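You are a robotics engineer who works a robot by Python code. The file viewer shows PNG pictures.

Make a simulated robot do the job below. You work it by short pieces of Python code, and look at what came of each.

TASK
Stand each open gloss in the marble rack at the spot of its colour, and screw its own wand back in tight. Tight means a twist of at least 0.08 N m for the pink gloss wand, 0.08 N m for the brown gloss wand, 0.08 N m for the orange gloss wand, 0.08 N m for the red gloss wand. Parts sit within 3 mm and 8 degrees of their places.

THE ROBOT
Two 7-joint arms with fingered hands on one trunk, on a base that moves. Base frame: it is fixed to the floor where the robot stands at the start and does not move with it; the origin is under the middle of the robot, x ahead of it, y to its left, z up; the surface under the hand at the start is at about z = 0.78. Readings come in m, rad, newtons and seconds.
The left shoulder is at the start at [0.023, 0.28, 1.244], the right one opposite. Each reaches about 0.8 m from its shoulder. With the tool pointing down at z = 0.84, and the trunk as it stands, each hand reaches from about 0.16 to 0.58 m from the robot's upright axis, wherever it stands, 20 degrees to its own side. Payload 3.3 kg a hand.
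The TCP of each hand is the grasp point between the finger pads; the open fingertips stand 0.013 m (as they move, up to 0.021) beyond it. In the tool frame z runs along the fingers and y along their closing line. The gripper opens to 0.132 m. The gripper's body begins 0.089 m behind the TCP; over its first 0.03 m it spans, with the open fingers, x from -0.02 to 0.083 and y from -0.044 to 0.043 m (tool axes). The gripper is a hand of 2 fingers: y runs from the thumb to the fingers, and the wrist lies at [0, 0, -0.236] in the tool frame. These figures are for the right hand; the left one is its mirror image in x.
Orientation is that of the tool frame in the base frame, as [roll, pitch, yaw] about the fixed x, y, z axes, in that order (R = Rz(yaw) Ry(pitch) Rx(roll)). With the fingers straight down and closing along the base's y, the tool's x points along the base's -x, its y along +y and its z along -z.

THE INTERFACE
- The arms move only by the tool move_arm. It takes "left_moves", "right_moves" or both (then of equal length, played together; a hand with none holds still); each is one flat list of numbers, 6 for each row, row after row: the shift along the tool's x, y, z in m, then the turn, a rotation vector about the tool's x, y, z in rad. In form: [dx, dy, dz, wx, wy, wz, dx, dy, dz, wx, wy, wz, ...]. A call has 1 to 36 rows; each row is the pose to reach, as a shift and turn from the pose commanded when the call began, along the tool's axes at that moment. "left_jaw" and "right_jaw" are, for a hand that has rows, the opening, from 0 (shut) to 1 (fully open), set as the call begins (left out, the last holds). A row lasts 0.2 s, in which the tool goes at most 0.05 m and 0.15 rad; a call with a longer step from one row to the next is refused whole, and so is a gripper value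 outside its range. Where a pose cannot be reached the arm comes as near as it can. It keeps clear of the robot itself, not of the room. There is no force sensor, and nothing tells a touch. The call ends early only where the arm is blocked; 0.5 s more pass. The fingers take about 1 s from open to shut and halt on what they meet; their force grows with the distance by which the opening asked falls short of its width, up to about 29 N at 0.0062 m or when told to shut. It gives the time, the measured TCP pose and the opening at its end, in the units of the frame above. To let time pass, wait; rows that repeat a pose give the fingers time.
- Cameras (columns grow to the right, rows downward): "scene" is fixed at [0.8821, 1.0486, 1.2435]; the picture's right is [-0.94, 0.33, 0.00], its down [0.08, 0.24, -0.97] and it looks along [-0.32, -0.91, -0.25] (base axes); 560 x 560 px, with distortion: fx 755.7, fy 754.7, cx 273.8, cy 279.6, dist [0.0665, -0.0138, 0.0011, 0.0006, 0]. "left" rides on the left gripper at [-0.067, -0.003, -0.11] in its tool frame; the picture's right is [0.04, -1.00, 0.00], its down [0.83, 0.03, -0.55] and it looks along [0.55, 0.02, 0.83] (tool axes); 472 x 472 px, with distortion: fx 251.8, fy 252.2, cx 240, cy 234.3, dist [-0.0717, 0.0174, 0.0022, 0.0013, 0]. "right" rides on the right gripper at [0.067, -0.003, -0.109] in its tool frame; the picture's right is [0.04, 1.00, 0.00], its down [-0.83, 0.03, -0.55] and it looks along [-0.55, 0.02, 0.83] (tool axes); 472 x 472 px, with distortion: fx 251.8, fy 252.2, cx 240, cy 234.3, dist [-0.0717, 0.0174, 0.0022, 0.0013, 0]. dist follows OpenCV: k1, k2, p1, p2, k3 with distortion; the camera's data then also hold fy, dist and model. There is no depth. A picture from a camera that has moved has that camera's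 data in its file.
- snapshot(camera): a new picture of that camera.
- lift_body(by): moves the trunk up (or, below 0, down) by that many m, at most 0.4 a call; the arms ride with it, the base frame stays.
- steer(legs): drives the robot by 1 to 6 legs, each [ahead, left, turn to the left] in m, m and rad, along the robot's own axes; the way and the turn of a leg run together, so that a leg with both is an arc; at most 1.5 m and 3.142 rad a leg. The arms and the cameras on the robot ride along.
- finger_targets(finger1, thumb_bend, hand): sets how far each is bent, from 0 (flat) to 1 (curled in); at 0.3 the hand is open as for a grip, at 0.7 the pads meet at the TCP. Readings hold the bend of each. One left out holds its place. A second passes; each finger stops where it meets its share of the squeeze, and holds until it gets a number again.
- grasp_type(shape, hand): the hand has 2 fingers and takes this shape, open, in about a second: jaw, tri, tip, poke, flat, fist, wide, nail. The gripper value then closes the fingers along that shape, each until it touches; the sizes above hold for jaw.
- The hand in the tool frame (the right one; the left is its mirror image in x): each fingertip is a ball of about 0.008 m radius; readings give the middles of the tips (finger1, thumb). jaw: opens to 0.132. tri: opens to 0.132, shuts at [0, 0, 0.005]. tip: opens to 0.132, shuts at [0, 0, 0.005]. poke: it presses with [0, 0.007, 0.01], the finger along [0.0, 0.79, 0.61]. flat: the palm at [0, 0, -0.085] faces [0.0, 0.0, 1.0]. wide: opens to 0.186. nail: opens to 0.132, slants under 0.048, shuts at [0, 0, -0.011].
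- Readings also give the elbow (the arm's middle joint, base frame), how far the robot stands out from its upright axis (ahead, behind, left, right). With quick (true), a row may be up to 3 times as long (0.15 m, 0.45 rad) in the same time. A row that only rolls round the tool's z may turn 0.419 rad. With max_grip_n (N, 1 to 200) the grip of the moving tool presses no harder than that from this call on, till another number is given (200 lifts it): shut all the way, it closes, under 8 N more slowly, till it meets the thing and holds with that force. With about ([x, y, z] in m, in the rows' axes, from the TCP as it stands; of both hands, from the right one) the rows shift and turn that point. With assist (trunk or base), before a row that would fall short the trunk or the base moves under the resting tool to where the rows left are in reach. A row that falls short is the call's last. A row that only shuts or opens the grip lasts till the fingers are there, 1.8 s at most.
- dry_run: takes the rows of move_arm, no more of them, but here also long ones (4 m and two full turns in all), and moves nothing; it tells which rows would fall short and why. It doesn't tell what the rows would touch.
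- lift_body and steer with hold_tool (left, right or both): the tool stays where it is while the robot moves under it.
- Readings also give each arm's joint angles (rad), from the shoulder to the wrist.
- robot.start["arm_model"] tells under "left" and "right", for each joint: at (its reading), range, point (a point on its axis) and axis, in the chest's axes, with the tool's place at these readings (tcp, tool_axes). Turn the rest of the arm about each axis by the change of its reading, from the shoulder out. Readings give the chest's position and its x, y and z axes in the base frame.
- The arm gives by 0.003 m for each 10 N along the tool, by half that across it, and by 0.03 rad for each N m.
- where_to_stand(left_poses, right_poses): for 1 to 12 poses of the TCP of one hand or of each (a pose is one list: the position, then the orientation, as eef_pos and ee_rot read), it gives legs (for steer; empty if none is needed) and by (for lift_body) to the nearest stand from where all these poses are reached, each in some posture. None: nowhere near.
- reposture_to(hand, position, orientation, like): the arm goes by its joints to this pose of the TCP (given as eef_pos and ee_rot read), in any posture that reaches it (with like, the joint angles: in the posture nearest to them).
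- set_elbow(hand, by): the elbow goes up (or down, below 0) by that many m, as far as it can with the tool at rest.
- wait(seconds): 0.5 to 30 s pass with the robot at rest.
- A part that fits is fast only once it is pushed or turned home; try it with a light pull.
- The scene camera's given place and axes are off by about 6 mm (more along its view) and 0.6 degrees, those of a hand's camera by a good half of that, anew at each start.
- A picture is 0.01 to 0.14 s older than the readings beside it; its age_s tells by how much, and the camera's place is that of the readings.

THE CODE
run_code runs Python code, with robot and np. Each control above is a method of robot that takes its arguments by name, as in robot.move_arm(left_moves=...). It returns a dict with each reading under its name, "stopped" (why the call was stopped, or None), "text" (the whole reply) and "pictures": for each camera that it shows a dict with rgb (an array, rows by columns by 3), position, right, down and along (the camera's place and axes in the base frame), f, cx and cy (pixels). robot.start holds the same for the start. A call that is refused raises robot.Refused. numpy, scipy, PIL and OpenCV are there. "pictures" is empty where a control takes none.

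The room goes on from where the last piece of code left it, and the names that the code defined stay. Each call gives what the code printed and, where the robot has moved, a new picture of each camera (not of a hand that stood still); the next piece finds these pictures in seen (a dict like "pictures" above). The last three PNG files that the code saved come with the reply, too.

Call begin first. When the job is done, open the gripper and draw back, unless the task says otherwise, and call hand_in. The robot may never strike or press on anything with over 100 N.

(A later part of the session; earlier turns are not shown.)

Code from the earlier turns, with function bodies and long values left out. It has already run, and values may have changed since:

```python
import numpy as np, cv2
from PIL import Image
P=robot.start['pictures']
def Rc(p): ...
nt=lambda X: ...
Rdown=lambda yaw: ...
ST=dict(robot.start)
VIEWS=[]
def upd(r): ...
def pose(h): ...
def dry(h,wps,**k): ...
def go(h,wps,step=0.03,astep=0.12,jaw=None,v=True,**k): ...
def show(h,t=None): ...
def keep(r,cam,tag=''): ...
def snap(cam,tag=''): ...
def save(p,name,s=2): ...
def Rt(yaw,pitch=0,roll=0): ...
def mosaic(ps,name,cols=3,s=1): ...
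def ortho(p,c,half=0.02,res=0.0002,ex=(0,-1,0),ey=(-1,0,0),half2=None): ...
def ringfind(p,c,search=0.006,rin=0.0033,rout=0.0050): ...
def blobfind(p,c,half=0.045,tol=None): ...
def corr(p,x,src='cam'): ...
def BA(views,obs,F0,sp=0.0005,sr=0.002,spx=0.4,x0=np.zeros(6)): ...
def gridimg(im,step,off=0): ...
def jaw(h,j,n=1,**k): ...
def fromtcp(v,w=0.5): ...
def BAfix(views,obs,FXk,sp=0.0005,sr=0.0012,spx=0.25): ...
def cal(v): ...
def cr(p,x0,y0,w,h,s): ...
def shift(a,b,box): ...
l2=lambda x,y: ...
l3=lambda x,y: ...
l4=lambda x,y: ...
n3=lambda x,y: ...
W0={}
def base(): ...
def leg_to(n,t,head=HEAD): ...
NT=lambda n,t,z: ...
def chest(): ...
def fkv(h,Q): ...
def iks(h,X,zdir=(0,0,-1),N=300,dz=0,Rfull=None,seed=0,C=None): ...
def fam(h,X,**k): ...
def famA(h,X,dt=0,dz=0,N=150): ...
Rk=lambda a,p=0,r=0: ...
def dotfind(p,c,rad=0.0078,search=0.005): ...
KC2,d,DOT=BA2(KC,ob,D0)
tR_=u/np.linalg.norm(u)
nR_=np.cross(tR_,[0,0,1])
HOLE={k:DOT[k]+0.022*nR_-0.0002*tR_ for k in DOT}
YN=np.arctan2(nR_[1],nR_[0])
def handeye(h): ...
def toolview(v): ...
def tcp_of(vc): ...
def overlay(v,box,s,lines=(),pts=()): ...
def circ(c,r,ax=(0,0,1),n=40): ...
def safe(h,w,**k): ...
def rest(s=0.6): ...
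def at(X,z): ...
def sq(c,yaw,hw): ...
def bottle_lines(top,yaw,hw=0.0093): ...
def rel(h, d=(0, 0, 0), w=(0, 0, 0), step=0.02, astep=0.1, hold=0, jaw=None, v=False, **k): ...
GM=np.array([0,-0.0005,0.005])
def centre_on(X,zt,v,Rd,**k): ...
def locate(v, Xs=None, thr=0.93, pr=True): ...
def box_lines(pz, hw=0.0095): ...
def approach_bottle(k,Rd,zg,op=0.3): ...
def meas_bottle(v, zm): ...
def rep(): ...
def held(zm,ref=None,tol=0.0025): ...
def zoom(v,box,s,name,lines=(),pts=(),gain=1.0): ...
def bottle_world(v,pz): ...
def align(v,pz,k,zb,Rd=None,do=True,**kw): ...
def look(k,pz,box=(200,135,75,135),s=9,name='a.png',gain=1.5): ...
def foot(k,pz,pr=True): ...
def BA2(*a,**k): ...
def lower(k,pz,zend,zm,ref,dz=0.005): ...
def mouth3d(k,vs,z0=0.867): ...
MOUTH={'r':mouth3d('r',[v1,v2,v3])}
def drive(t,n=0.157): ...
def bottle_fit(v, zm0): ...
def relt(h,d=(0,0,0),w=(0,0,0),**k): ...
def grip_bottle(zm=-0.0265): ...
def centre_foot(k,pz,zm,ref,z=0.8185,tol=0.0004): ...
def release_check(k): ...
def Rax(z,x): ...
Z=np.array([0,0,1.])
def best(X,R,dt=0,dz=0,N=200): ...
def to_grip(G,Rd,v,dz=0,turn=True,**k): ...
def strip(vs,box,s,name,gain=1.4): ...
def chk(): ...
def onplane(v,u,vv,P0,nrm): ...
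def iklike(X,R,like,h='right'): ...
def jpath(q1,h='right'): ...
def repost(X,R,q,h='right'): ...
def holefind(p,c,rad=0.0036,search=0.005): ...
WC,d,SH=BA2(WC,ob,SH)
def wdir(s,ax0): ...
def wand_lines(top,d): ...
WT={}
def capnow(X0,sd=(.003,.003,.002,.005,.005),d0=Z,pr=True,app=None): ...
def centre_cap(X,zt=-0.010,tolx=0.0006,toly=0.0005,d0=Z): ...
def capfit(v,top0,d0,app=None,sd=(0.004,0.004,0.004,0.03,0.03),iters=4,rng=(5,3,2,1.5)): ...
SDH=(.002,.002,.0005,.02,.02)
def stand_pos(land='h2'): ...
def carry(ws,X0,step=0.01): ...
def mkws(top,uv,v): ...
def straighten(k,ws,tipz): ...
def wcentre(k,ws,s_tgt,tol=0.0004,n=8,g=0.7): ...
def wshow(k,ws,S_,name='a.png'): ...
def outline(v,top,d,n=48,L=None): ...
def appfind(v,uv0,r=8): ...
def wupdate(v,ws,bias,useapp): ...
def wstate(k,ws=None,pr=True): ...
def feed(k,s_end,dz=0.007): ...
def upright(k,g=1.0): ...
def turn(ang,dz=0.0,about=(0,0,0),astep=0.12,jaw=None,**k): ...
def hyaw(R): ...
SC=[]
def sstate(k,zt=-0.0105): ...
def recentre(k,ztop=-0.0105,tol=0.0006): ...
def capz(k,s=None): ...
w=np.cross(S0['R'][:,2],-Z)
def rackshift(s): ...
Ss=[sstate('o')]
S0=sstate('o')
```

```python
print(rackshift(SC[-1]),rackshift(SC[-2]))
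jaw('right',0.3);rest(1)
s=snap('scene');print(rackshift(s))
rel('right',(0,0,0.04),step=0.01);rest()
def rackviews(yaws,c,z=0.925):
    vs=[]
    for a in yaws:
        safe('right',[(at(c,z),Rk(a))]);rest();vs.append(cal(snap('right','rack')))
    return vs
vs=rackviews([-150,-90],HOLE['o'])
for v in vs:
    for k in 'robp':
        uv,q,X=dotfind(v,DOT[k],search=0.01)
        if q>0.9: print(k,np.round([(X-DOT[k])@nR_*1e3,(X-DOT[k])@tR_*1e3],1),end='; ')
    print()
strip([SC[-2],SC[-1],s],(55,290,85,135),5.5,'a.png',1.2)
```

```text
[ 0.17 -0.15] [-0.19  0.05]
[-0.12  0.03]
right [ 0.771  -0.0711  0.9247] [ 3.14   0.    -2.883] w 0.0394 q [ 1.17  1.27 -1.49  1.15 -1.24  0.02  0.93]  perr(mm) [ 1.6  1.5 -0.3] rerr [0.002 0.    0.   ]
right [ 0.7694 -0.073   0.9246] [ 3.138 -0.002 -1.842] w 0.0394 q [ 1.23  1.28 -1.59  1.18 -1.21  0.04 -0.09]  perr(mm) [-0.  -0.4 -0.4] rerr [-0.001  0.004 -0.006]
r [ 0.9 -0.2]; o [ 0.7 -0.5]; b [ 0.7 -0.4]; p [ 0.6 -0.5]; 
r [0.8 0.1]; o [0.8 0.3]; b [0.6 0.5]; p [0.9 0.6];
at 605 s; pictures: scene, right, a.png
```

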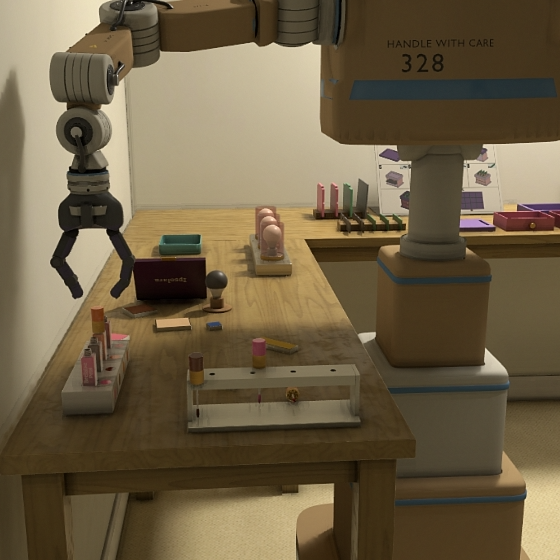

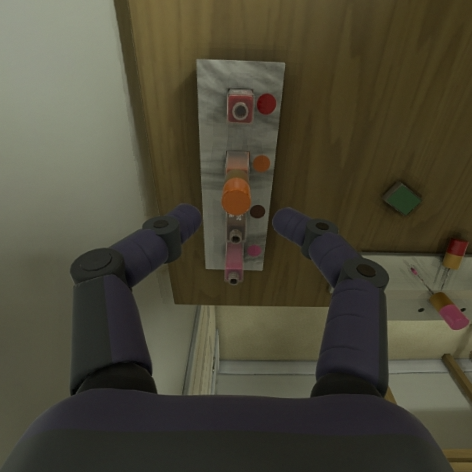

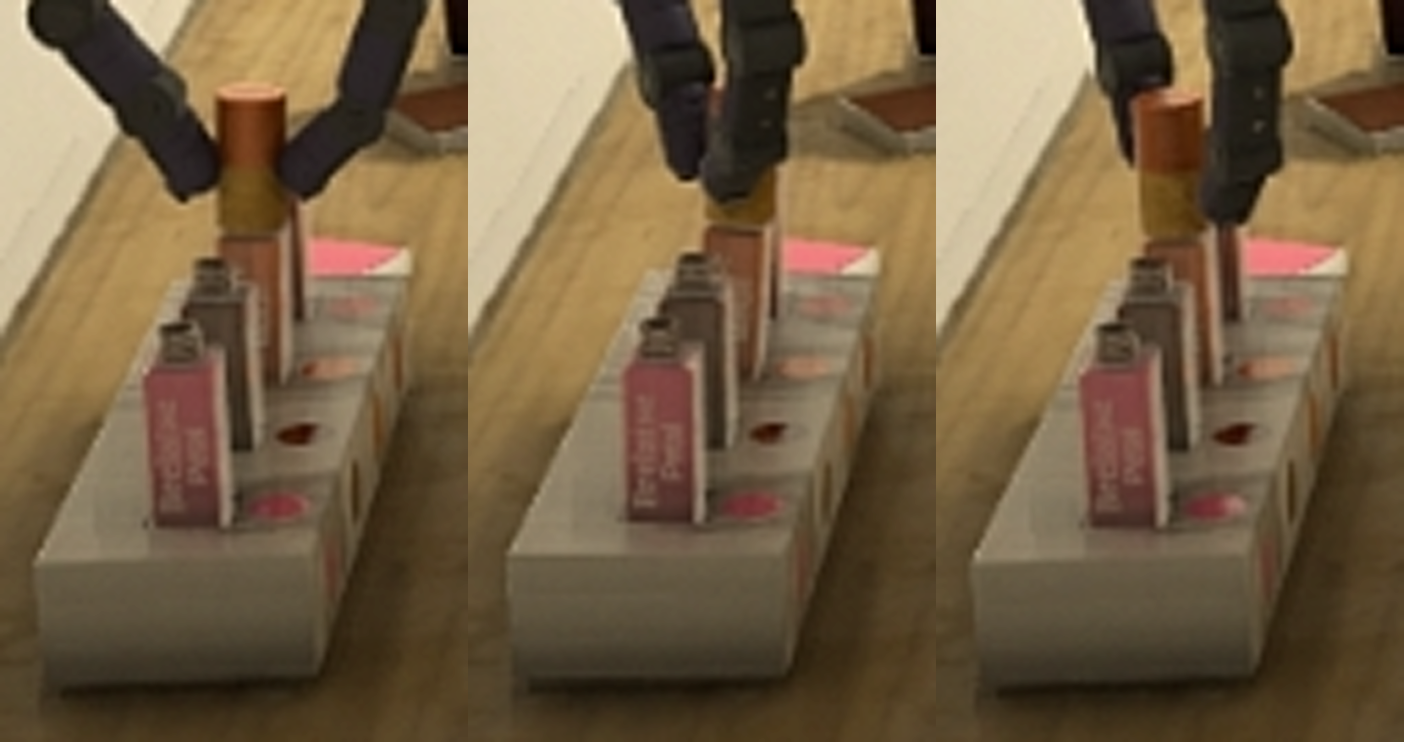

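```python
def fine_yaw(v):
    v=cal(v);ob=[]
    for k in 'robp':
        uv,q,X=dotfind(v,DOT[k],search=0.008)
        if q>0.95: ob.append((k,X))
    if len(ob)<2: return np.nan
    a=np.array([x for _,x in ob]);b=np.array([DOT[k] for k,_ in ob]);a-=a.mean(0);b-=b.mean(0)
    dth=np.arctan2((a[:,0]*b[:,1]-a[:,1]*b[:,0]).sum(),(a[:,:2]*b[:,:2]).sum());return hyaw(tcp_of(v)[1])+np.degrees(dth)
def bottle_ortho(S_,k,z=0.857): return np.clip(ortho(S_['vl'],at(HOLE[k],z),0.02,0.0002,-tR_,-nR_)[0]*1.4,0,255).astype(np.uint8)
safe('right',[(at(MOUTH['o'],.90),Rk(-75))],jaw=0.26);rest(0.5)
v=locate(snap('right'));T,R=tcp_of(v);rel('right',at(MOUTH['o'],0.882)-T-R@(GM*[1,1,0]),np.cross(R[:,2],-Z),step=0.005);rest(0.5)
recentre('o',-0.0108);Ss=[sstate('o')];print(fine_yaw(Ss[-1]['v']))
jaw('right',0.0,max_grip_n=10);rest(0.5);Ss.append(sstate('o'));print(fine_yaw(Ss[-1]['v']))
for i in range(2):
    turn(np.radians(12),0,astep=0.05);rest(0.5);Ss.append(sstate('o'));print(fine_yaw(Ss[-1]['v']),rackshift(SC[-1]),ST['right_joint angles'])
jaw('right',0.24);rest(0.6);Ss.append(sstate('o'));print(fine_yaw(Ss[-1]['v']),rackshift(SC[-1]),ST['right_joint angles'])
strip([s['v'] for s in Ss],(200,140,72,120),4,'a.png');strip(SC[-5:],(84,295,28,60),10,'b.png',1.3)
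```

```text
right [ 0.7693 -0.0733  0.9002] [-3.136  0.001 -1.567] w 0.0321 q [ 1.18  1.25 -1.64  1.14 -1.12  0.06 -0.35]  perr(mm) [-0.  -1.   0.2] rerr [ 0.001 -0.006  0.007]
spots ['o', 'p'] corr [ 0.7 -0.6  0.2 -0.1  0.5 -0.9]
  centred [ -0.3  -0.5 -11.1]
  yaw -74.7 q7 -0.36 grip off [0.1 1.6] Tz 0.8821 tilt [0.002 0.001] fit [ -0.7  -0.6 -10.8] [0.024 0.006] w 0.0334 [  0.9  24.7   4.7  -0.6 -26.3   5.5]
-74.72894796197892
  yaw -74.7 q7 -0.36 grip off [0.3 1.9] Tz 0.8816 tilt [0.002 0.002] fit [ -0.8   2.3 -10.9] [ 0.028 -0.013] w 0.0144 [  0.1  16.1   5.   -0.3 -12.6   3.6]
-74.57116379625742
  yaw -86.5 q7 -0.17 grip off [-1.2  2.5] Tz 0.8815 tilt [0.002 0.004] fit [ -0.9   2.2 -10.9] [ 0.028 -0.017] w 0.0145 [  0.1  16.1   5.   -0.1 -14.7   3.5]
-86.43690932075528 [-0.06  0.01] [1.108, 1.204, -1.597, 1.079, -1.077, 0.065, -0.169]
  yaw -98.4 q7 0.04 grip off [-0.3  0.9] Tz 0.8814 tilt [ 0.001 -0.002] fit [ -0.6   1.7 -10.8] [ 0.026 -0.01 ] w 0.0145 [  0.1  16.1   5.   -0.1 -14.7   3.5]
-98.3592107827423 [-0.04  0.01] [1.129, 1.203, -1.634, 1.072, -1.072, 0.08, 0.042]
  yaw -98.5 q7 0.04 grip off [-0.6  1.4] Tz 0.8813 tilt [ 0.    -0.001] fit [ -1.8  -1.9 -10.8] [ 0.023 -0.008] w 0.0309 [ -0.2  24.    4.6  -0.5 -25.6   5.2]
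-98.4534439658302 [-0.12  0.06] [1.129, 1.201, -1.634, 1.07, -1.07, 0.082, 0.044]
at 616 s; pictures: scene, right, a.png, b.png
```

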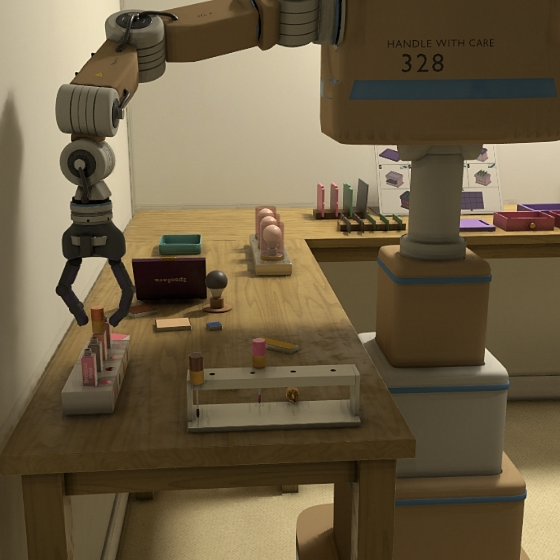

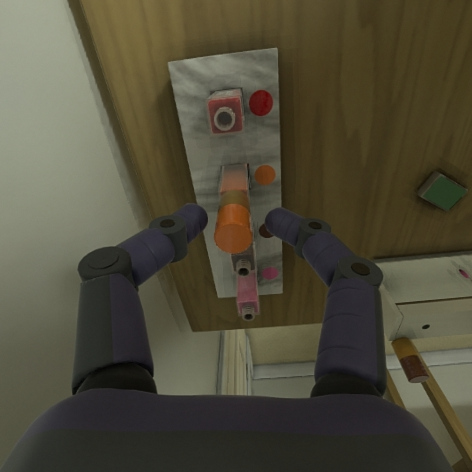

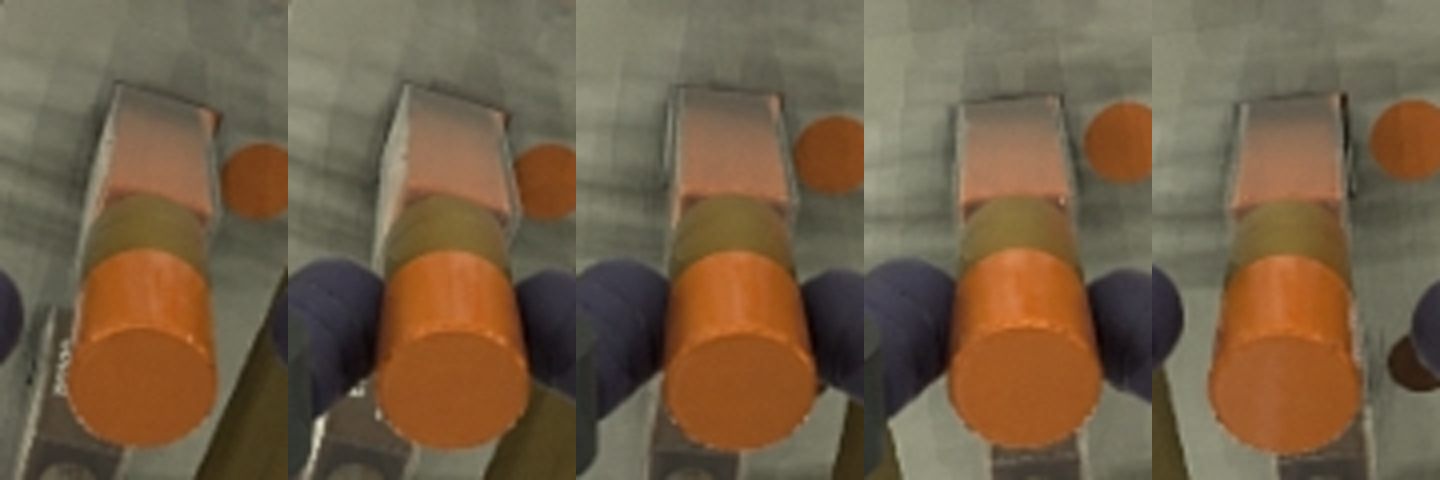

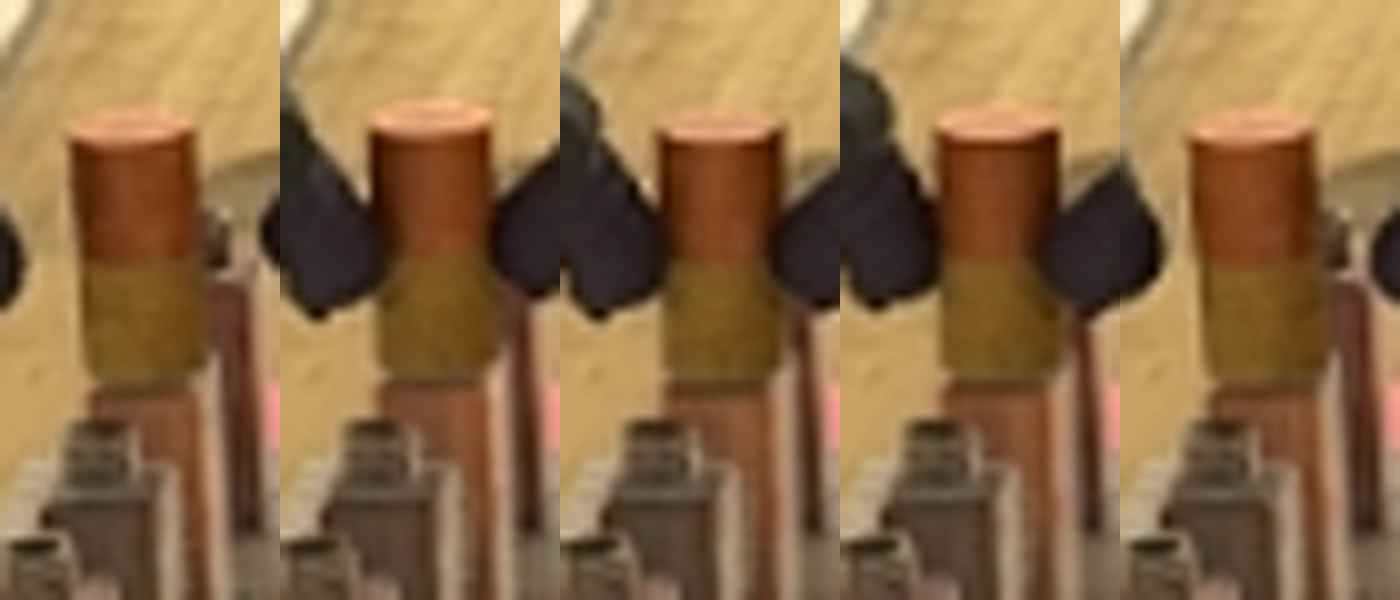

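```python
def tighten(k,F,a0=-72,n=3,da=12,zt=0.882,yoff=0.0008):
    S0=sstate(k);turn(np.radians(hyaw(S0['R'])-a0),astep=0.2);rest(0.5)
    for i in range(4):
        v=locate(snap('right'),pr=False);T,R=tcp_of(v);e=at(HOLE[k],zt)-T-R@np.array([0,yoff,0])
        if np.linalg.norm(e)<0.0008: break
        rel('right',0.8*e,np.cross(R[:,2],-Z)*(i==0));rest(0.5)
    Ss=[sstate(k)];log=[]
    def note(tag): log.append((tag,round(fine_yaw(Ss[-1]['v']),2),ST['right_joint angles'][6],rackshift(SC[-1])))
    note('open')
    jaw('right',0.0,max_grip_n=F);rest(0.5);Ss.append(sstate(k));note('shut')
    for i in range(n):
        turn(np.radians(da),0,(0,yoff,0),astep=0.05);rest(0.5);Ss.append(sstate(k));note('turn')
        if abs(Ss[-1]['X'][0]-Ss[1]['X'][0])>0.0022 or Ss[-1]['X'][2]>-0.009 or np.abs(log[-1][3]-log[0][3]).max()>0.5: print('cap or rack shifted');break
    jaw('right',0.24);rest(0.6);Ss.append(sstate(k));note('open')
    for l in log: print(l)
    strip([s['v'] for s in Ss],(205,140,62,120),3.7,'a.png')
    return Ss
Ss=tighten('o',18);strip(SC[-len(Ss):],(86,295,26,60),9,'b.png',1.3)
```

```text
yaw -98.5 q7 0.04 grip off [-0.6  1.4] Tz 0.8813 tilt [ 0.    -0.001] fit [ -1.7  -1.9 -10.8] [ 0.023 -0.008] w 0.0309 [ -0.2  24.    4.6  -0.5 -25.6   5.2]
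  yaw -72.2 q7 -0.41 grip off [1.7 0. ] Tz 0.8819 tilt [-0.005  0.002] fit [ -2.8   0.7 -10.8] [0.023 0.002] w 0.0309 [ -0.2  24.    4.6  -0.5 -25.6   5.2]
  yaw -72.2 q7 -0.41 grip off [1.7 0.1] Tz 0.8816 tilt [-0.006  0.003] fit [ -3.6   1.3 -10.7] [ 0.018 -0.006] w 0.0147 [  0.1  14.7   5.1   0.3 -14.4   4.3]
  yaw -84.1 q7 -0.21 grip off [ 1.7 -0.4] Tz 0.8818 tilt [-0.004  0.004] fit [ -3.6   0.9 -10.8] [0.019 0.009] w 0.0149 [  0.1  14.7   5.1   0.3 -14.4   4.3]
  yaw -95.7 q7 -0.03 grip off [ 1.4 -1. ] Tz 0.8816 tilt [-0.009 -0.002] fit [ -5.2   1.2 -10.8] [0.017 0.001] w 0.0149 [  0.1  14.7   5.1   0.3 -14.4   4.3]
  yaw -107.4 q7 0.16 grip off [ 1.1 -1. ] Tz 0.8816 tilt [-0.008 -0.001] fit [ -4.8   1.  -10.8] [0.016 0.001] w 0.0149 [ -0.3  14.1   4.1   0.3 -14.4   4.3]
  yaw -108.0 q7 0.17 grip off [ 1.4 -1.3] Tz 0.8820 tilt [-0.008 -0.002] fit [ -2.9   1.4 -10.8] [ 0.02  -0.009] w 0.0328 [  0.3  24.3   4.8   0.  -23.6   4.8]
('open', nan, -0.407, array([-0.11,  0.02]))
('shut', nan, -0.405, array([-0.14,  0.04]))
('turn', np.float64(-84.15), -0.209, array([-0.07,  0.02]))
('turn', np.float64(-95.69), -0.028, array([-0.06,  0.02]))
('turn', np.float64(-107.41), 0.164, array([-0.11,  0.02]))
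('open', np.float64(-108.01), 0.173, array([-0.15,  0.01]))
at 628 s; pictures: scene, right, a.png, b.png
```

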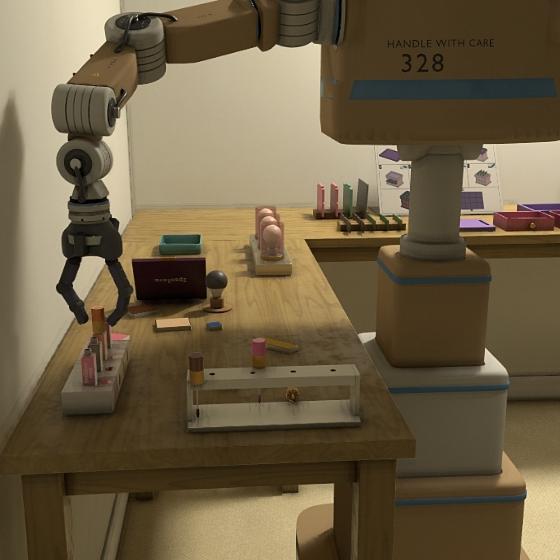

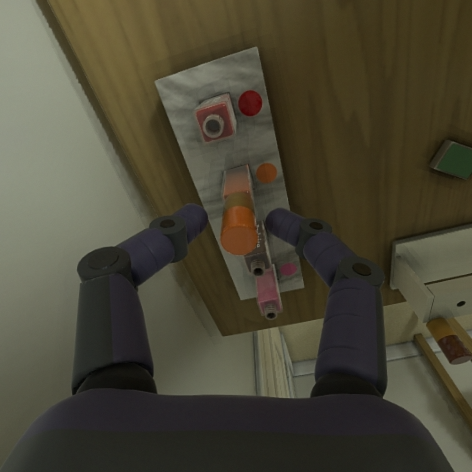

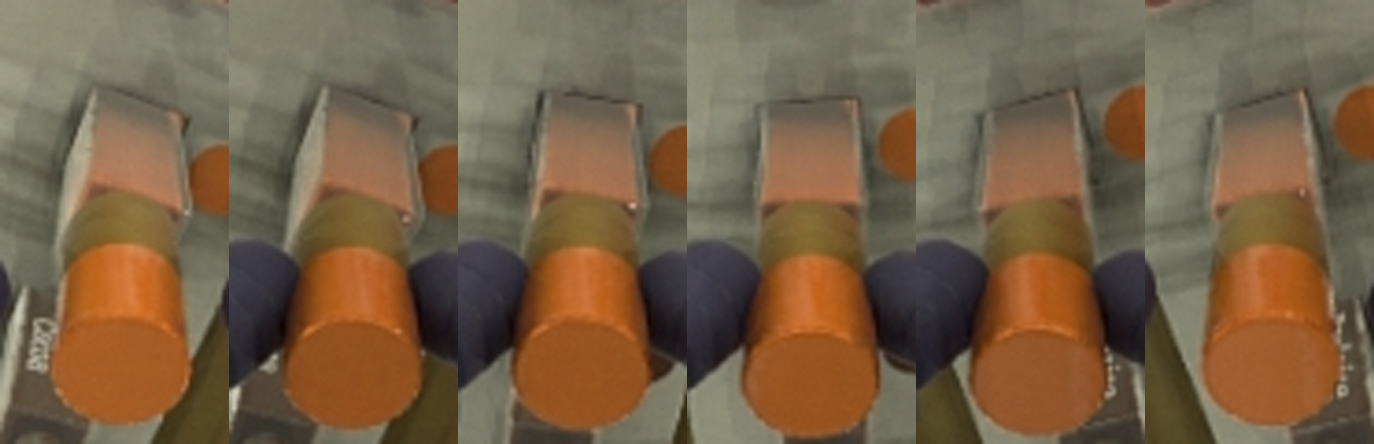

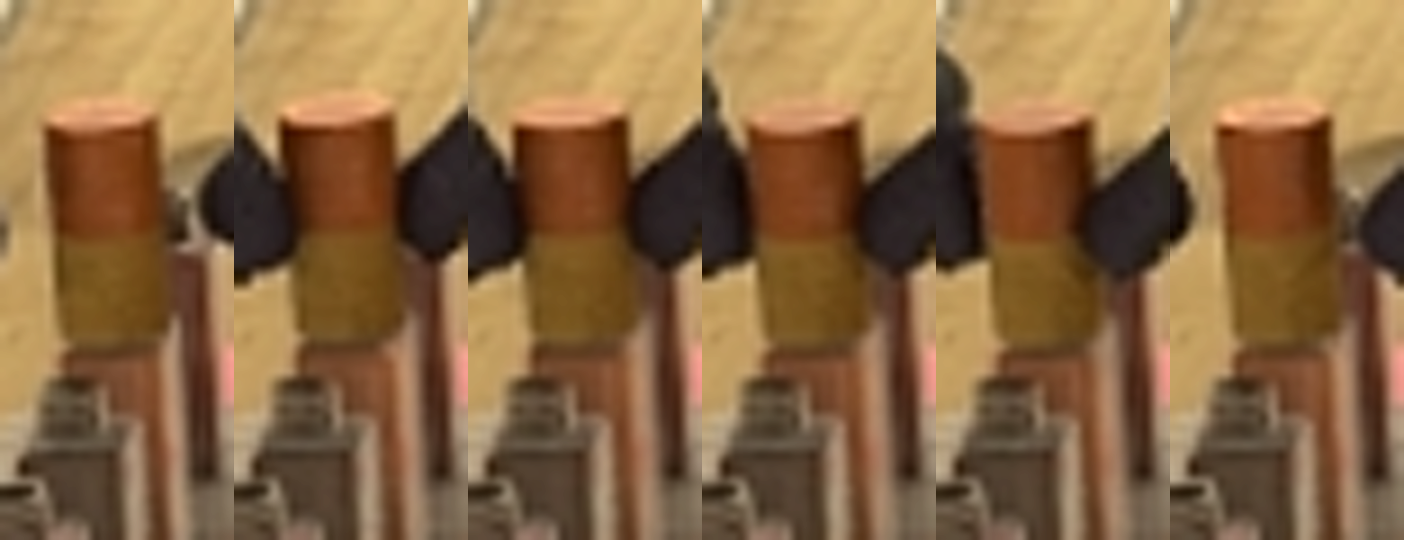

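```python
rel('right',(0,0,0.035),step=0.01)
vs=[]
for a in [-90,-180,-250]:
    safe('right',[(at(HOLE['o'],0.915),Rk(a))],jaw=0.35);rest();vs.append(locate(snap('right','rack')))
for z in [0.893,0.895,0.897]:
    r_=[capfit(v,at(HOLE['o'],z),-Z,sd=(.003,.003,.0001,.02,.02)) for v in vs]
    print(z,[(np.round([(a[0]-HOLE['o'])@nR_*1e3,(a[0]-HOLE['o'])@tR_*1e3],1).tolist(),np.round([a[1]@nR_,a[1]@tR_],3).tolist()) for a in r_])
Image.fromarray(np.hstack([np.clip(gridimg(ortho(v,at(HOLE['o'],0.895),0.0225,0.0001,-tR_,-nR_)[0]*1.3,50),0,255).astype(np.uint8) for v in vs])).save('a.png')
```

```text
right [ 0.7694 -0.0735  0.9141] [ 3.141 -0.001 -1.839] w 0.0463 q [ 1.18  1.26 -1.56  1.16 -1.18  0.04 -0.1 ]  perr(mm) [-0.  -0.9 -0.9] rerr [-0.001  0.001 -0.003]
spots ['r', 'o', 'p'] corr [ 1.1  0.1  0.6 -0.  -0.3  0.5]
right [ 0.7712 -0.0707  0.9163] [-3.141  0.002  2.874] w 0.0464 q [ 1.06  1.25 -1.35  1.12 -1.25 -0.02  1.42]  perr(mm) [1.8 1.9 1.3] rerr [-0.001 -0.002 -0.002]
spots ['o', 'p'] corr [-0.2 -0.7  0.3  0.  -0.   0. ]
right [ 0.7687 -0.0736  0.9134] [3.14  0.002 1.652] w 0.0464 q [ 0.94  1.25 -1.19  1.12 -1.28 -0.07  2.62]  perr(mm) [-0.7 -1.  -1.6] rerr [-0.002 -0.002 -0.003]
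spots ['r', 'o', 'b', 'p'] corr [ 0.4 -0.7  0.1 -0.1  0.3 -0.5]
0.893 [([-0.2, 1.8], [0.007, -0.02]), ([2.0, -0.2], [-0.006, -0.004]), ([0.6, -1.5], [0.017, 0.008])]
0.895 [([-0.2, 0.7], [0.006, -0.01]), ([0.8, -0.1], [-0.002, -0.001]), ([0.1, -0.4], [0.019, 0.003])]
0.897 [([-0.2, -0.4], [0.006, 0.001]), ([-0.3, -0.1], [0.002, 0.001]), ([-0.4, 0.6], [0.021, -0.002])]
at 638 s; pictures: scene, right, a.png
```

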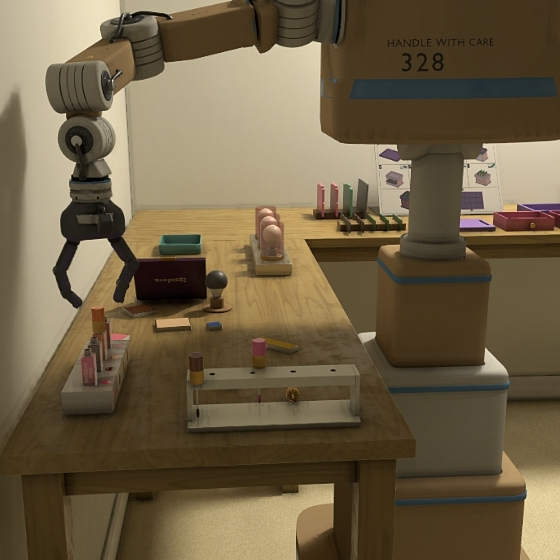

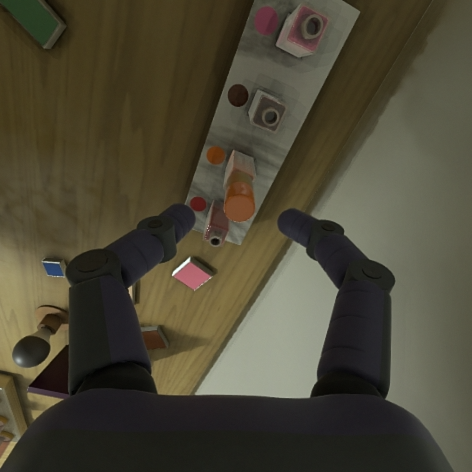

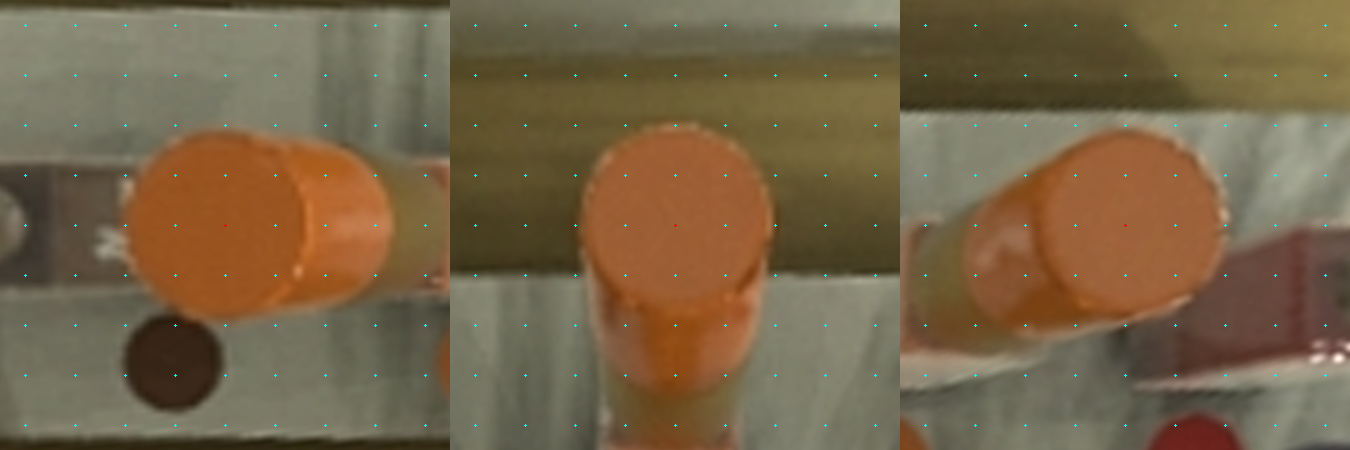

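```python
CL,CH,AL,WL=0.0387,0.0195,0.086,0.0925
p,R=pose('right')
safe('right',[(at(p,.95),Rk(-170)),(NT(.70,.16,.955),Rk(-90)),(NT(.54,.18,.95),Rk(-90))],jaw=0.28)
drive(-0.088)
def approach_cap(k,Rw):
    X0=at(WT[k],0.8866)
    safe('right',[(at(X0,.925),Rw)],jaw=0.28);rest()
    v=cal(snap('right'));X,d,e=capfit(v,X0,-Z,sd=(.003,.003,.0003,.01,.01));print(nt(X),d,e);assert np.linalg.norm(X-X0)<0.005
    centre_on(X,0.896,v,Rw,step=0.008);rest()
    v=cal(snap('right'));X,d,e=capfit(v,X,-Z,sd=(.003,.003,.0003,.01,.01));print(nt(X),d,e)
    centre_on(X,0.8756,v,Rw,step=0.005);rest()
    v=snap('right');T,R=tcp_of(cal(v));X,d,e=capfit(toolview(v),np.array([0,0,T[2]-0.8866]),Z,sd=(.003,.003,.0007,.02,.02));print(T,X,d,e)
    zoom(toolview(v),(195,140,85,130),8,'a.png',wand_lines(X,d),gain=1.5);return v,X,d
v,X,d=approach_cap('p',Rk(-90))
```

```text
right [0.5707 0.0277 0.9501] [-3.14  -0.001 -1.837] w 0.0358 q [ 1.45  0.98 -1.76  1.76 -1.29 -0.12  0.76]  perr(mm) [ 2.2 -0.5  0.1] rerr [-0.001 -0.001 -0.001]
base [ 0.1596 -0.0893  0.    ] [ 0.1297 -0.1289  1.298 ]
right [0.5769 0.1233 0.925 ] [ 3.142 -0.001 -1.839] w 0.0358 q [ 1.39  0.9  -1.77  1.67 -1.24 -0.15  0.77]  perr(mm) [1.3 0.7 0. ] rerr [-0.001 -0.    -0.003]
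[0.521  0.2732 0.8865] [-0.0001  0.004  -1.    ] 0.21630160054316108
shift mm [ -2.6  -1.2 -29.6] turn [ 0.0014 -0.0007  0.0026]
[0.5215 0.2731 0.8865] [-0.0001  0.0053 -1.    ] 0.33500948684724285
shift mm [  0.4   0.5 -19.4] turn [ 0.0015 -0.0001  0.0025]
[0.5749 0.1228 0.8751] [ 0.0006 -0.0013 -0.0108] [-0.0198 -0.0001  0.9998] 0.3121884044286194
at 652 s; pictures: scene, right, left, a.png
```

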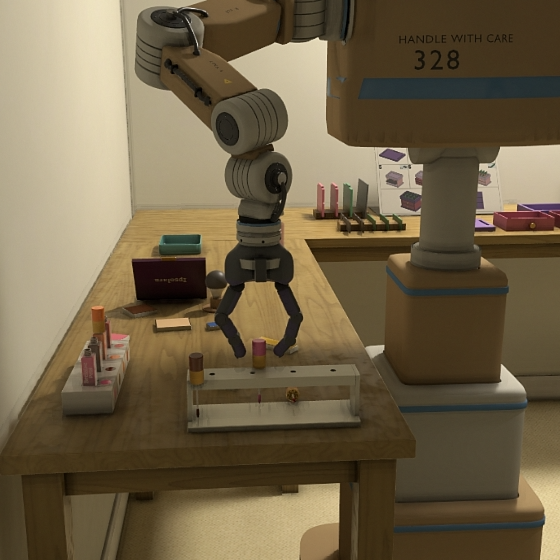

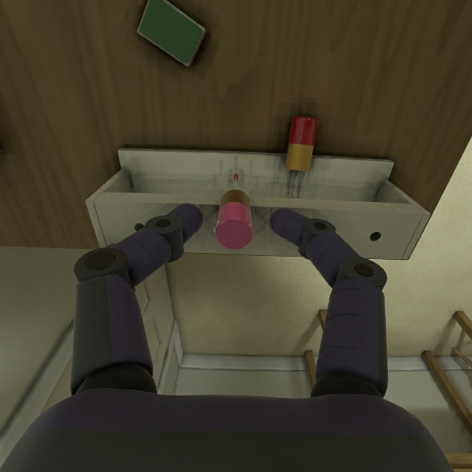

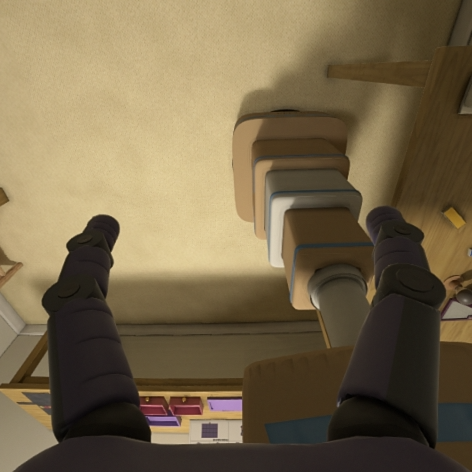

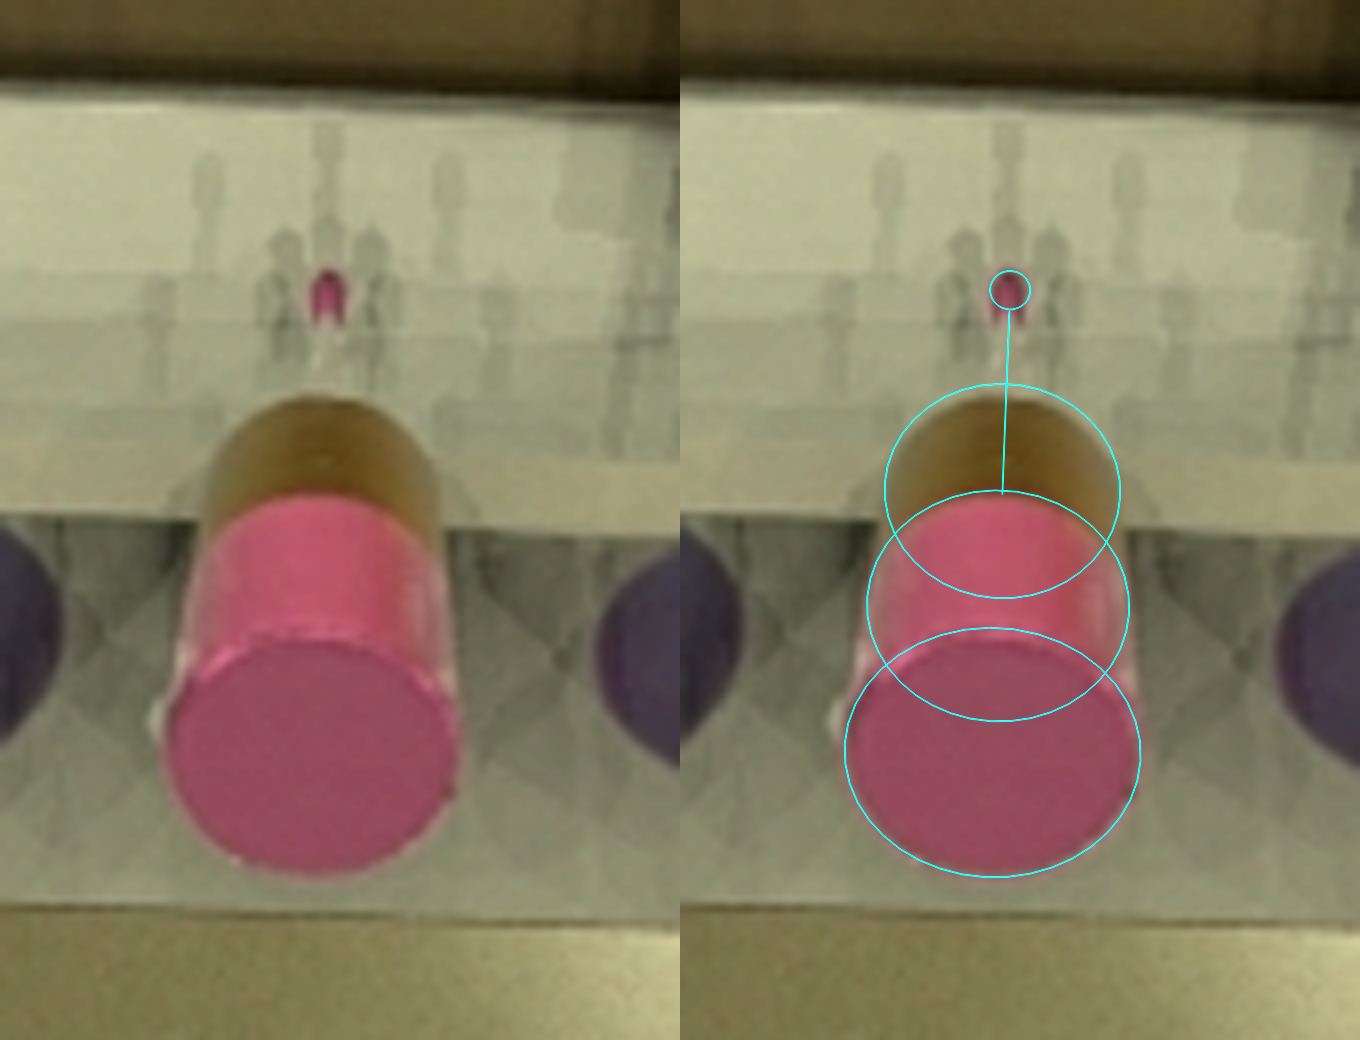

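```python
CL=0.0372;AL=0.0852;WL=0.0915
def grip_cap(X,d,zt):
    for i in range(6):
        g=X+d*(0.005-X[2]);e=np.array([g[0],g[1]+0.0003,0])
        if abs(e[0])<0.0007 and abs(e[1])<0.0005: break
        relt('right',0.75*e);rest(0.5);v,X,d_=capnow([X[0]-0.5*e[0],X[1]-0.5*e[1],zt],(.003,.003,.0003,.02,.02))
    vs=[VIEWS[-1]]
    jaw('right',0.2);rest(0.5);jaw('right',0.0,max_grip_n=6);rest(0.6)
    v,X,d=capnow([X[0],X[1],zt],SDH);vs.append(v);assert ST['right_gripper_width']>0.011
    rel('right',(0,0,0.002));rest(1);v,X,d=capnow([X[0],X[1],zt],SDH);vs.append(v)
    strip(vs,(195,155,85,110),5.5,'a.png');return v,X,d
v,X,d=grip_cap(X,np.array([-0.025,0,1]),-0.0108)
```

```text
t 653.2 w 0.0358 tips [  0.2  26.9   4.7   0.  -27.3   5.3] top [  0.   -0.4 -10.6] dir [-0.023  0.004] e 0.33
  t 657.1 w 0.0001 tips [ 0.9  5.5  5.9  0.5 -5.7  4.9] top [ -2.4   0.2 -11.1] dir [ 0.007 -0.003] e 0.18
Traceback (most recent call last):
  File "code87", line 13, in <module>
    v,X,d=grip_cap(X,np.array([-0.025,0,1]),-0.0108)
          ~~~~~~~~^^^^^^^^^^^^^^^^^^^^^^^^^^^^^^^^^^
  File "code87", line 10, in grip_cap
    v,X,d=capnow([X[0],X[1],zt],SDH);vs.append(v);assert ST['right_gripper_width']>0.011
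                                                         ^^^^^^^^^^^^^^^^^^^^^^^^^^^^^^^
AssertionError
at 657 s; pictures: scene, right
```

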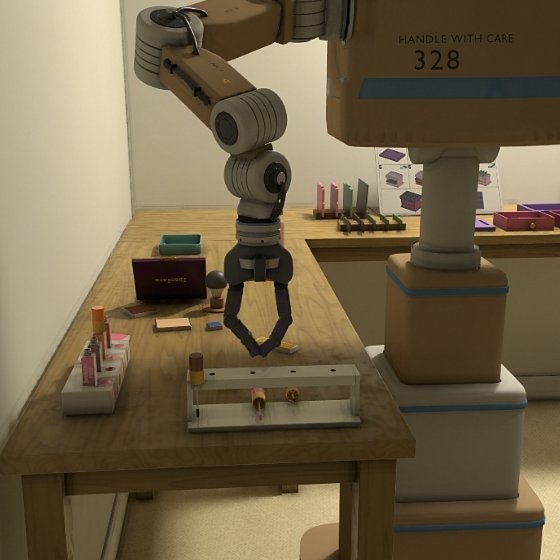

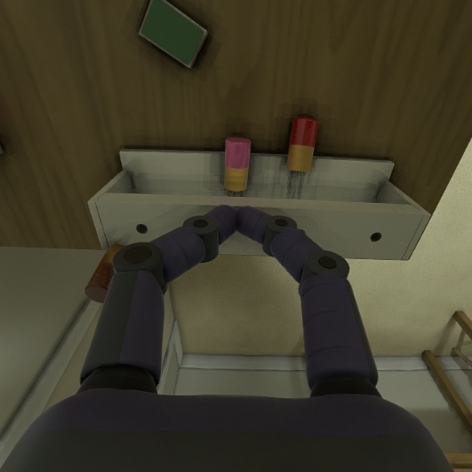

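```python
rel('right',(0,0,0.05),step=0.01,jaw=0.32);rest()
Rw=Rk(0)
X0=at(WT['b'],0.885)
safe('right',[(at(X0,.93),Rk(-90))]);rest();v1=cal(snap('right'))
safe('right',[(at(X0,.925),Rw)]);rest();v2=cal(snap('right'))
for z in [0.883,0.885,0.887]:
    print(z,[(np.round(nt(a[0]),4).tolist(),np.round(nt(a[1]),3).tolist(),round(a[2],2)) for a in [capfit(v,at(X0,z),-Z,sd=(.003,.003,.0001,.03,.03)) for v in (v1,v2)]])
Image.fromarray(np.clip(np.hstack([cr(v,190,120,100,110,7) for v in (v1,v2)])*1.6,0,255).astype(np.uint8)).save('a.png')
```

```text
right [0.6719 0.15   0.9296] [ 3.14   0.002 -1.831] w 0.0415 q [ 1.42  0.87 -1.8   1.22 -1.2   0.02  0.36]  perr(mm) [ 1.5  1.9 -0.4] rerr [0.002 0.001 0.005]
right [0.6691 0.1481 0.9259] [ 3.139  0.004 -0.271] w 0.0416 q [ 1.56  0.84 -2.12  1.28 -1.03  0.14 -1.08]  perr(mm) [-1.3 -0.   0.9] rerr [-0.001  0.005 -0.006]
0.883 [([0.6061, 0.3241, 0.883], [-0.001, -0.042, -0.999], 0.27), ([0.6043, 0.3227, 0.883], [0.016, 0.008, -1.0], 0.24)]
0.885 [([0.6062, 0.3231, 0.885], [-0.002, -0.036, -0.999], 0.23), ([0.6054, 0.3228, 0.885], [0.013, 0.005, -1.0], 0.18)]
0.887 [([0.6062, 0.3221, 0.887], [-0.004, -0.026, -1.0], 0.15), ([0.6064, 0.3228, 0.887], [0.008, 0.006, -1.0], 0.21)]
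at 665 s; pictures: scene, right, a.png
```

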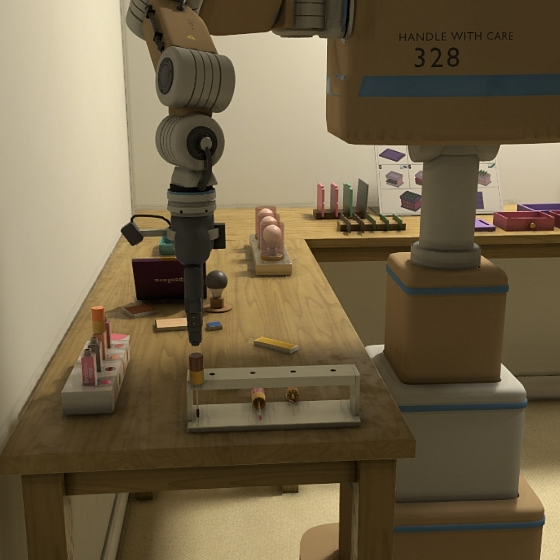

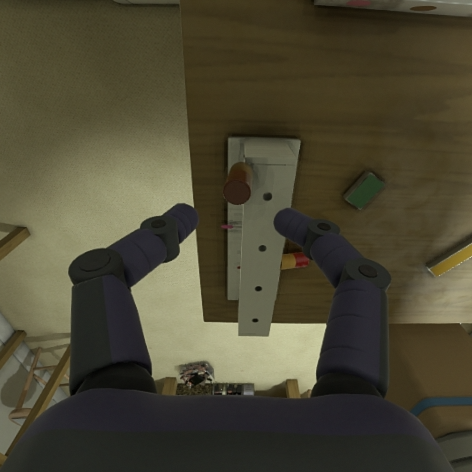

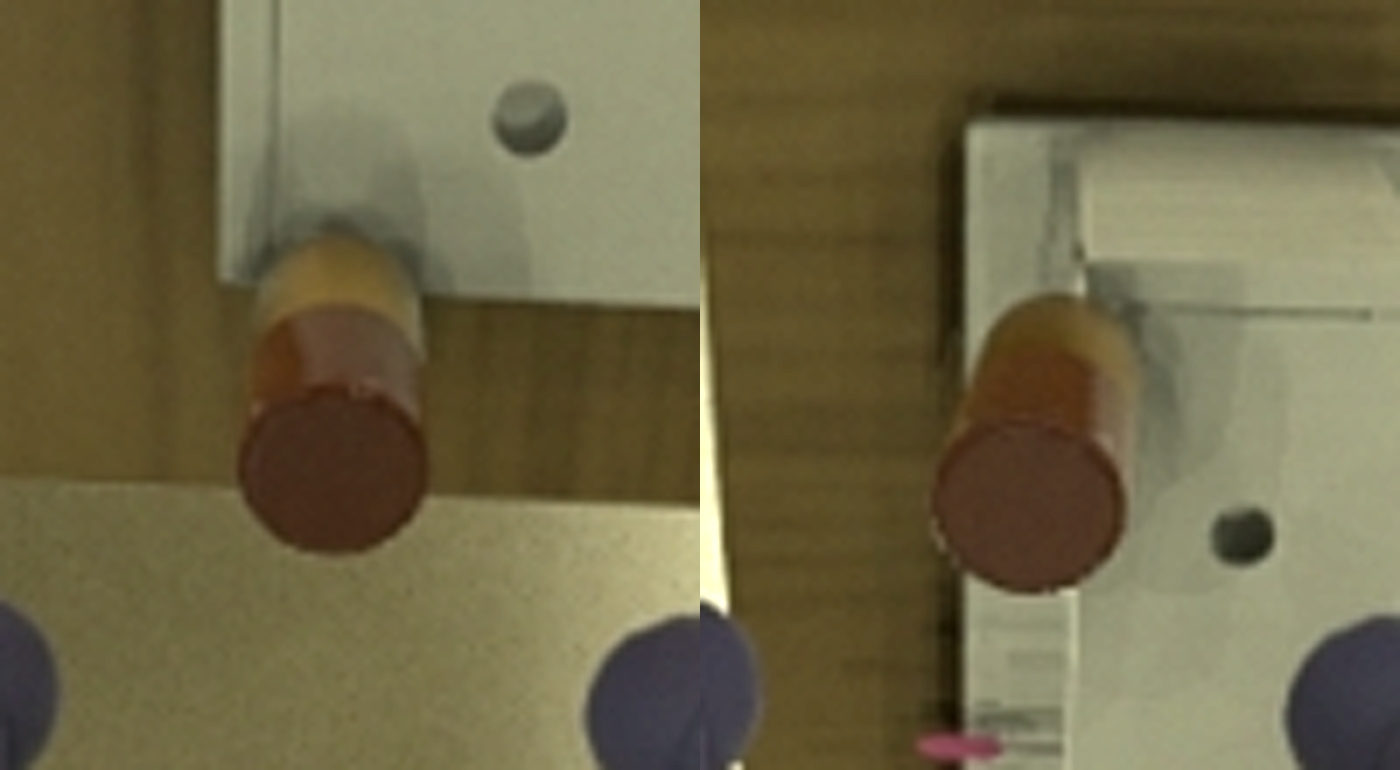

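```python
print('SDH',SDH,'GM',GM,'WT',{k:nt(v) for k,v in WT.items()} if isinstance(WT,dict) else WT)
print('SH',SH);print('W0',W0);print('MOUTH',MOUTH);print('YN',YN)
```

```text
SDH (0.002, 0.002, 0.0005, 0.02, 0.02) GM [ 0.     -0.0005  0.005 ] WT {'o': array([0.423 , 0.2941, 0.8847]), 'p': array([0.5215, 0.2729, 0.8855]), 'b': array([0.6059, 0.3229, 0.8839])}
SH {'h2': array([0.5377, 0.1556, 0.8498]), 'h3': array([0.5902, 0.1422, 0.8473]), 'h4': array([0.6437, 0.1291, 0.8438])}
W0 {'otop': array([0.4863, 0.1684, 0.884 ]), 'ptop': array([0.5753, 0.1217, 0.8852]), 'btop': array([0.6706, 0.1467, 0.8828]), 'h2': array([0.5374, 0.1548, 0.848 ]), 'h3': array([0.5912, 0.1408, 0.8476]), 'h4': array([0.6439, 0.1266, 0.848 ]), 'papp': array([0.5757, 0.1233, 0.8006])}
MOUTH {'r': array([ 0.7558, -0.1204,  0.8657]), 'b': array([ 0.7821, -0.0241,  0.8659]), 'o': array([ 0.7693, -0.0723,  0.8657]), 'p': array([0.796 , 0.0235, 0.8662])}
YN -0.2653570023486158
at 665 s; pictures: none, as the robot has not moved
```

```python
v=snap('right');vs=snap('scene');show('right')
print({k:ST[k] for k in ST if k.startswith('right') or k in('time_s',)})
Image.fromarray(np.asarray(v['rgb'])).resize((944,944),Image.LANCZOS).save('a.png')
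Image.fromarray(np.asarray(vs['rgb'])).resize((1120,1120),Image.LANCZOS).save('b.png')
```

```text
right [0.6693 0.1481 0.9259] [ 3.137  0.003 -0.274] w 0.0416 q [ 1.56  0.84 -2.12  1.28 -1.03  0.14 -1.08] 
{'time_s': 664.8, 'right_eef_pos': [0.6693, 0.1481, 0.9259], 'right_ee_rot': [3.137, 0.003, -0.274], 'right_gripper_width': 0.0416, 'right_shape': 'jaw', 'right_bend': [0.57, 0.57], 'right_fingertips': [[0.0, 0.0297, 0.0058], [0.0001, -0.0302, 0.0051]], 'right_joint angles': [1.56, 0.84, -2.115, 1.285, -1.031, 0.143, -1.079], 'right_elbow': [0.6552, -0.0325, 1.3289], "right joints allow a turn about the tool's z of": [4.363, -2.094]}
at 665 s; pictures: a.png, b.png
```

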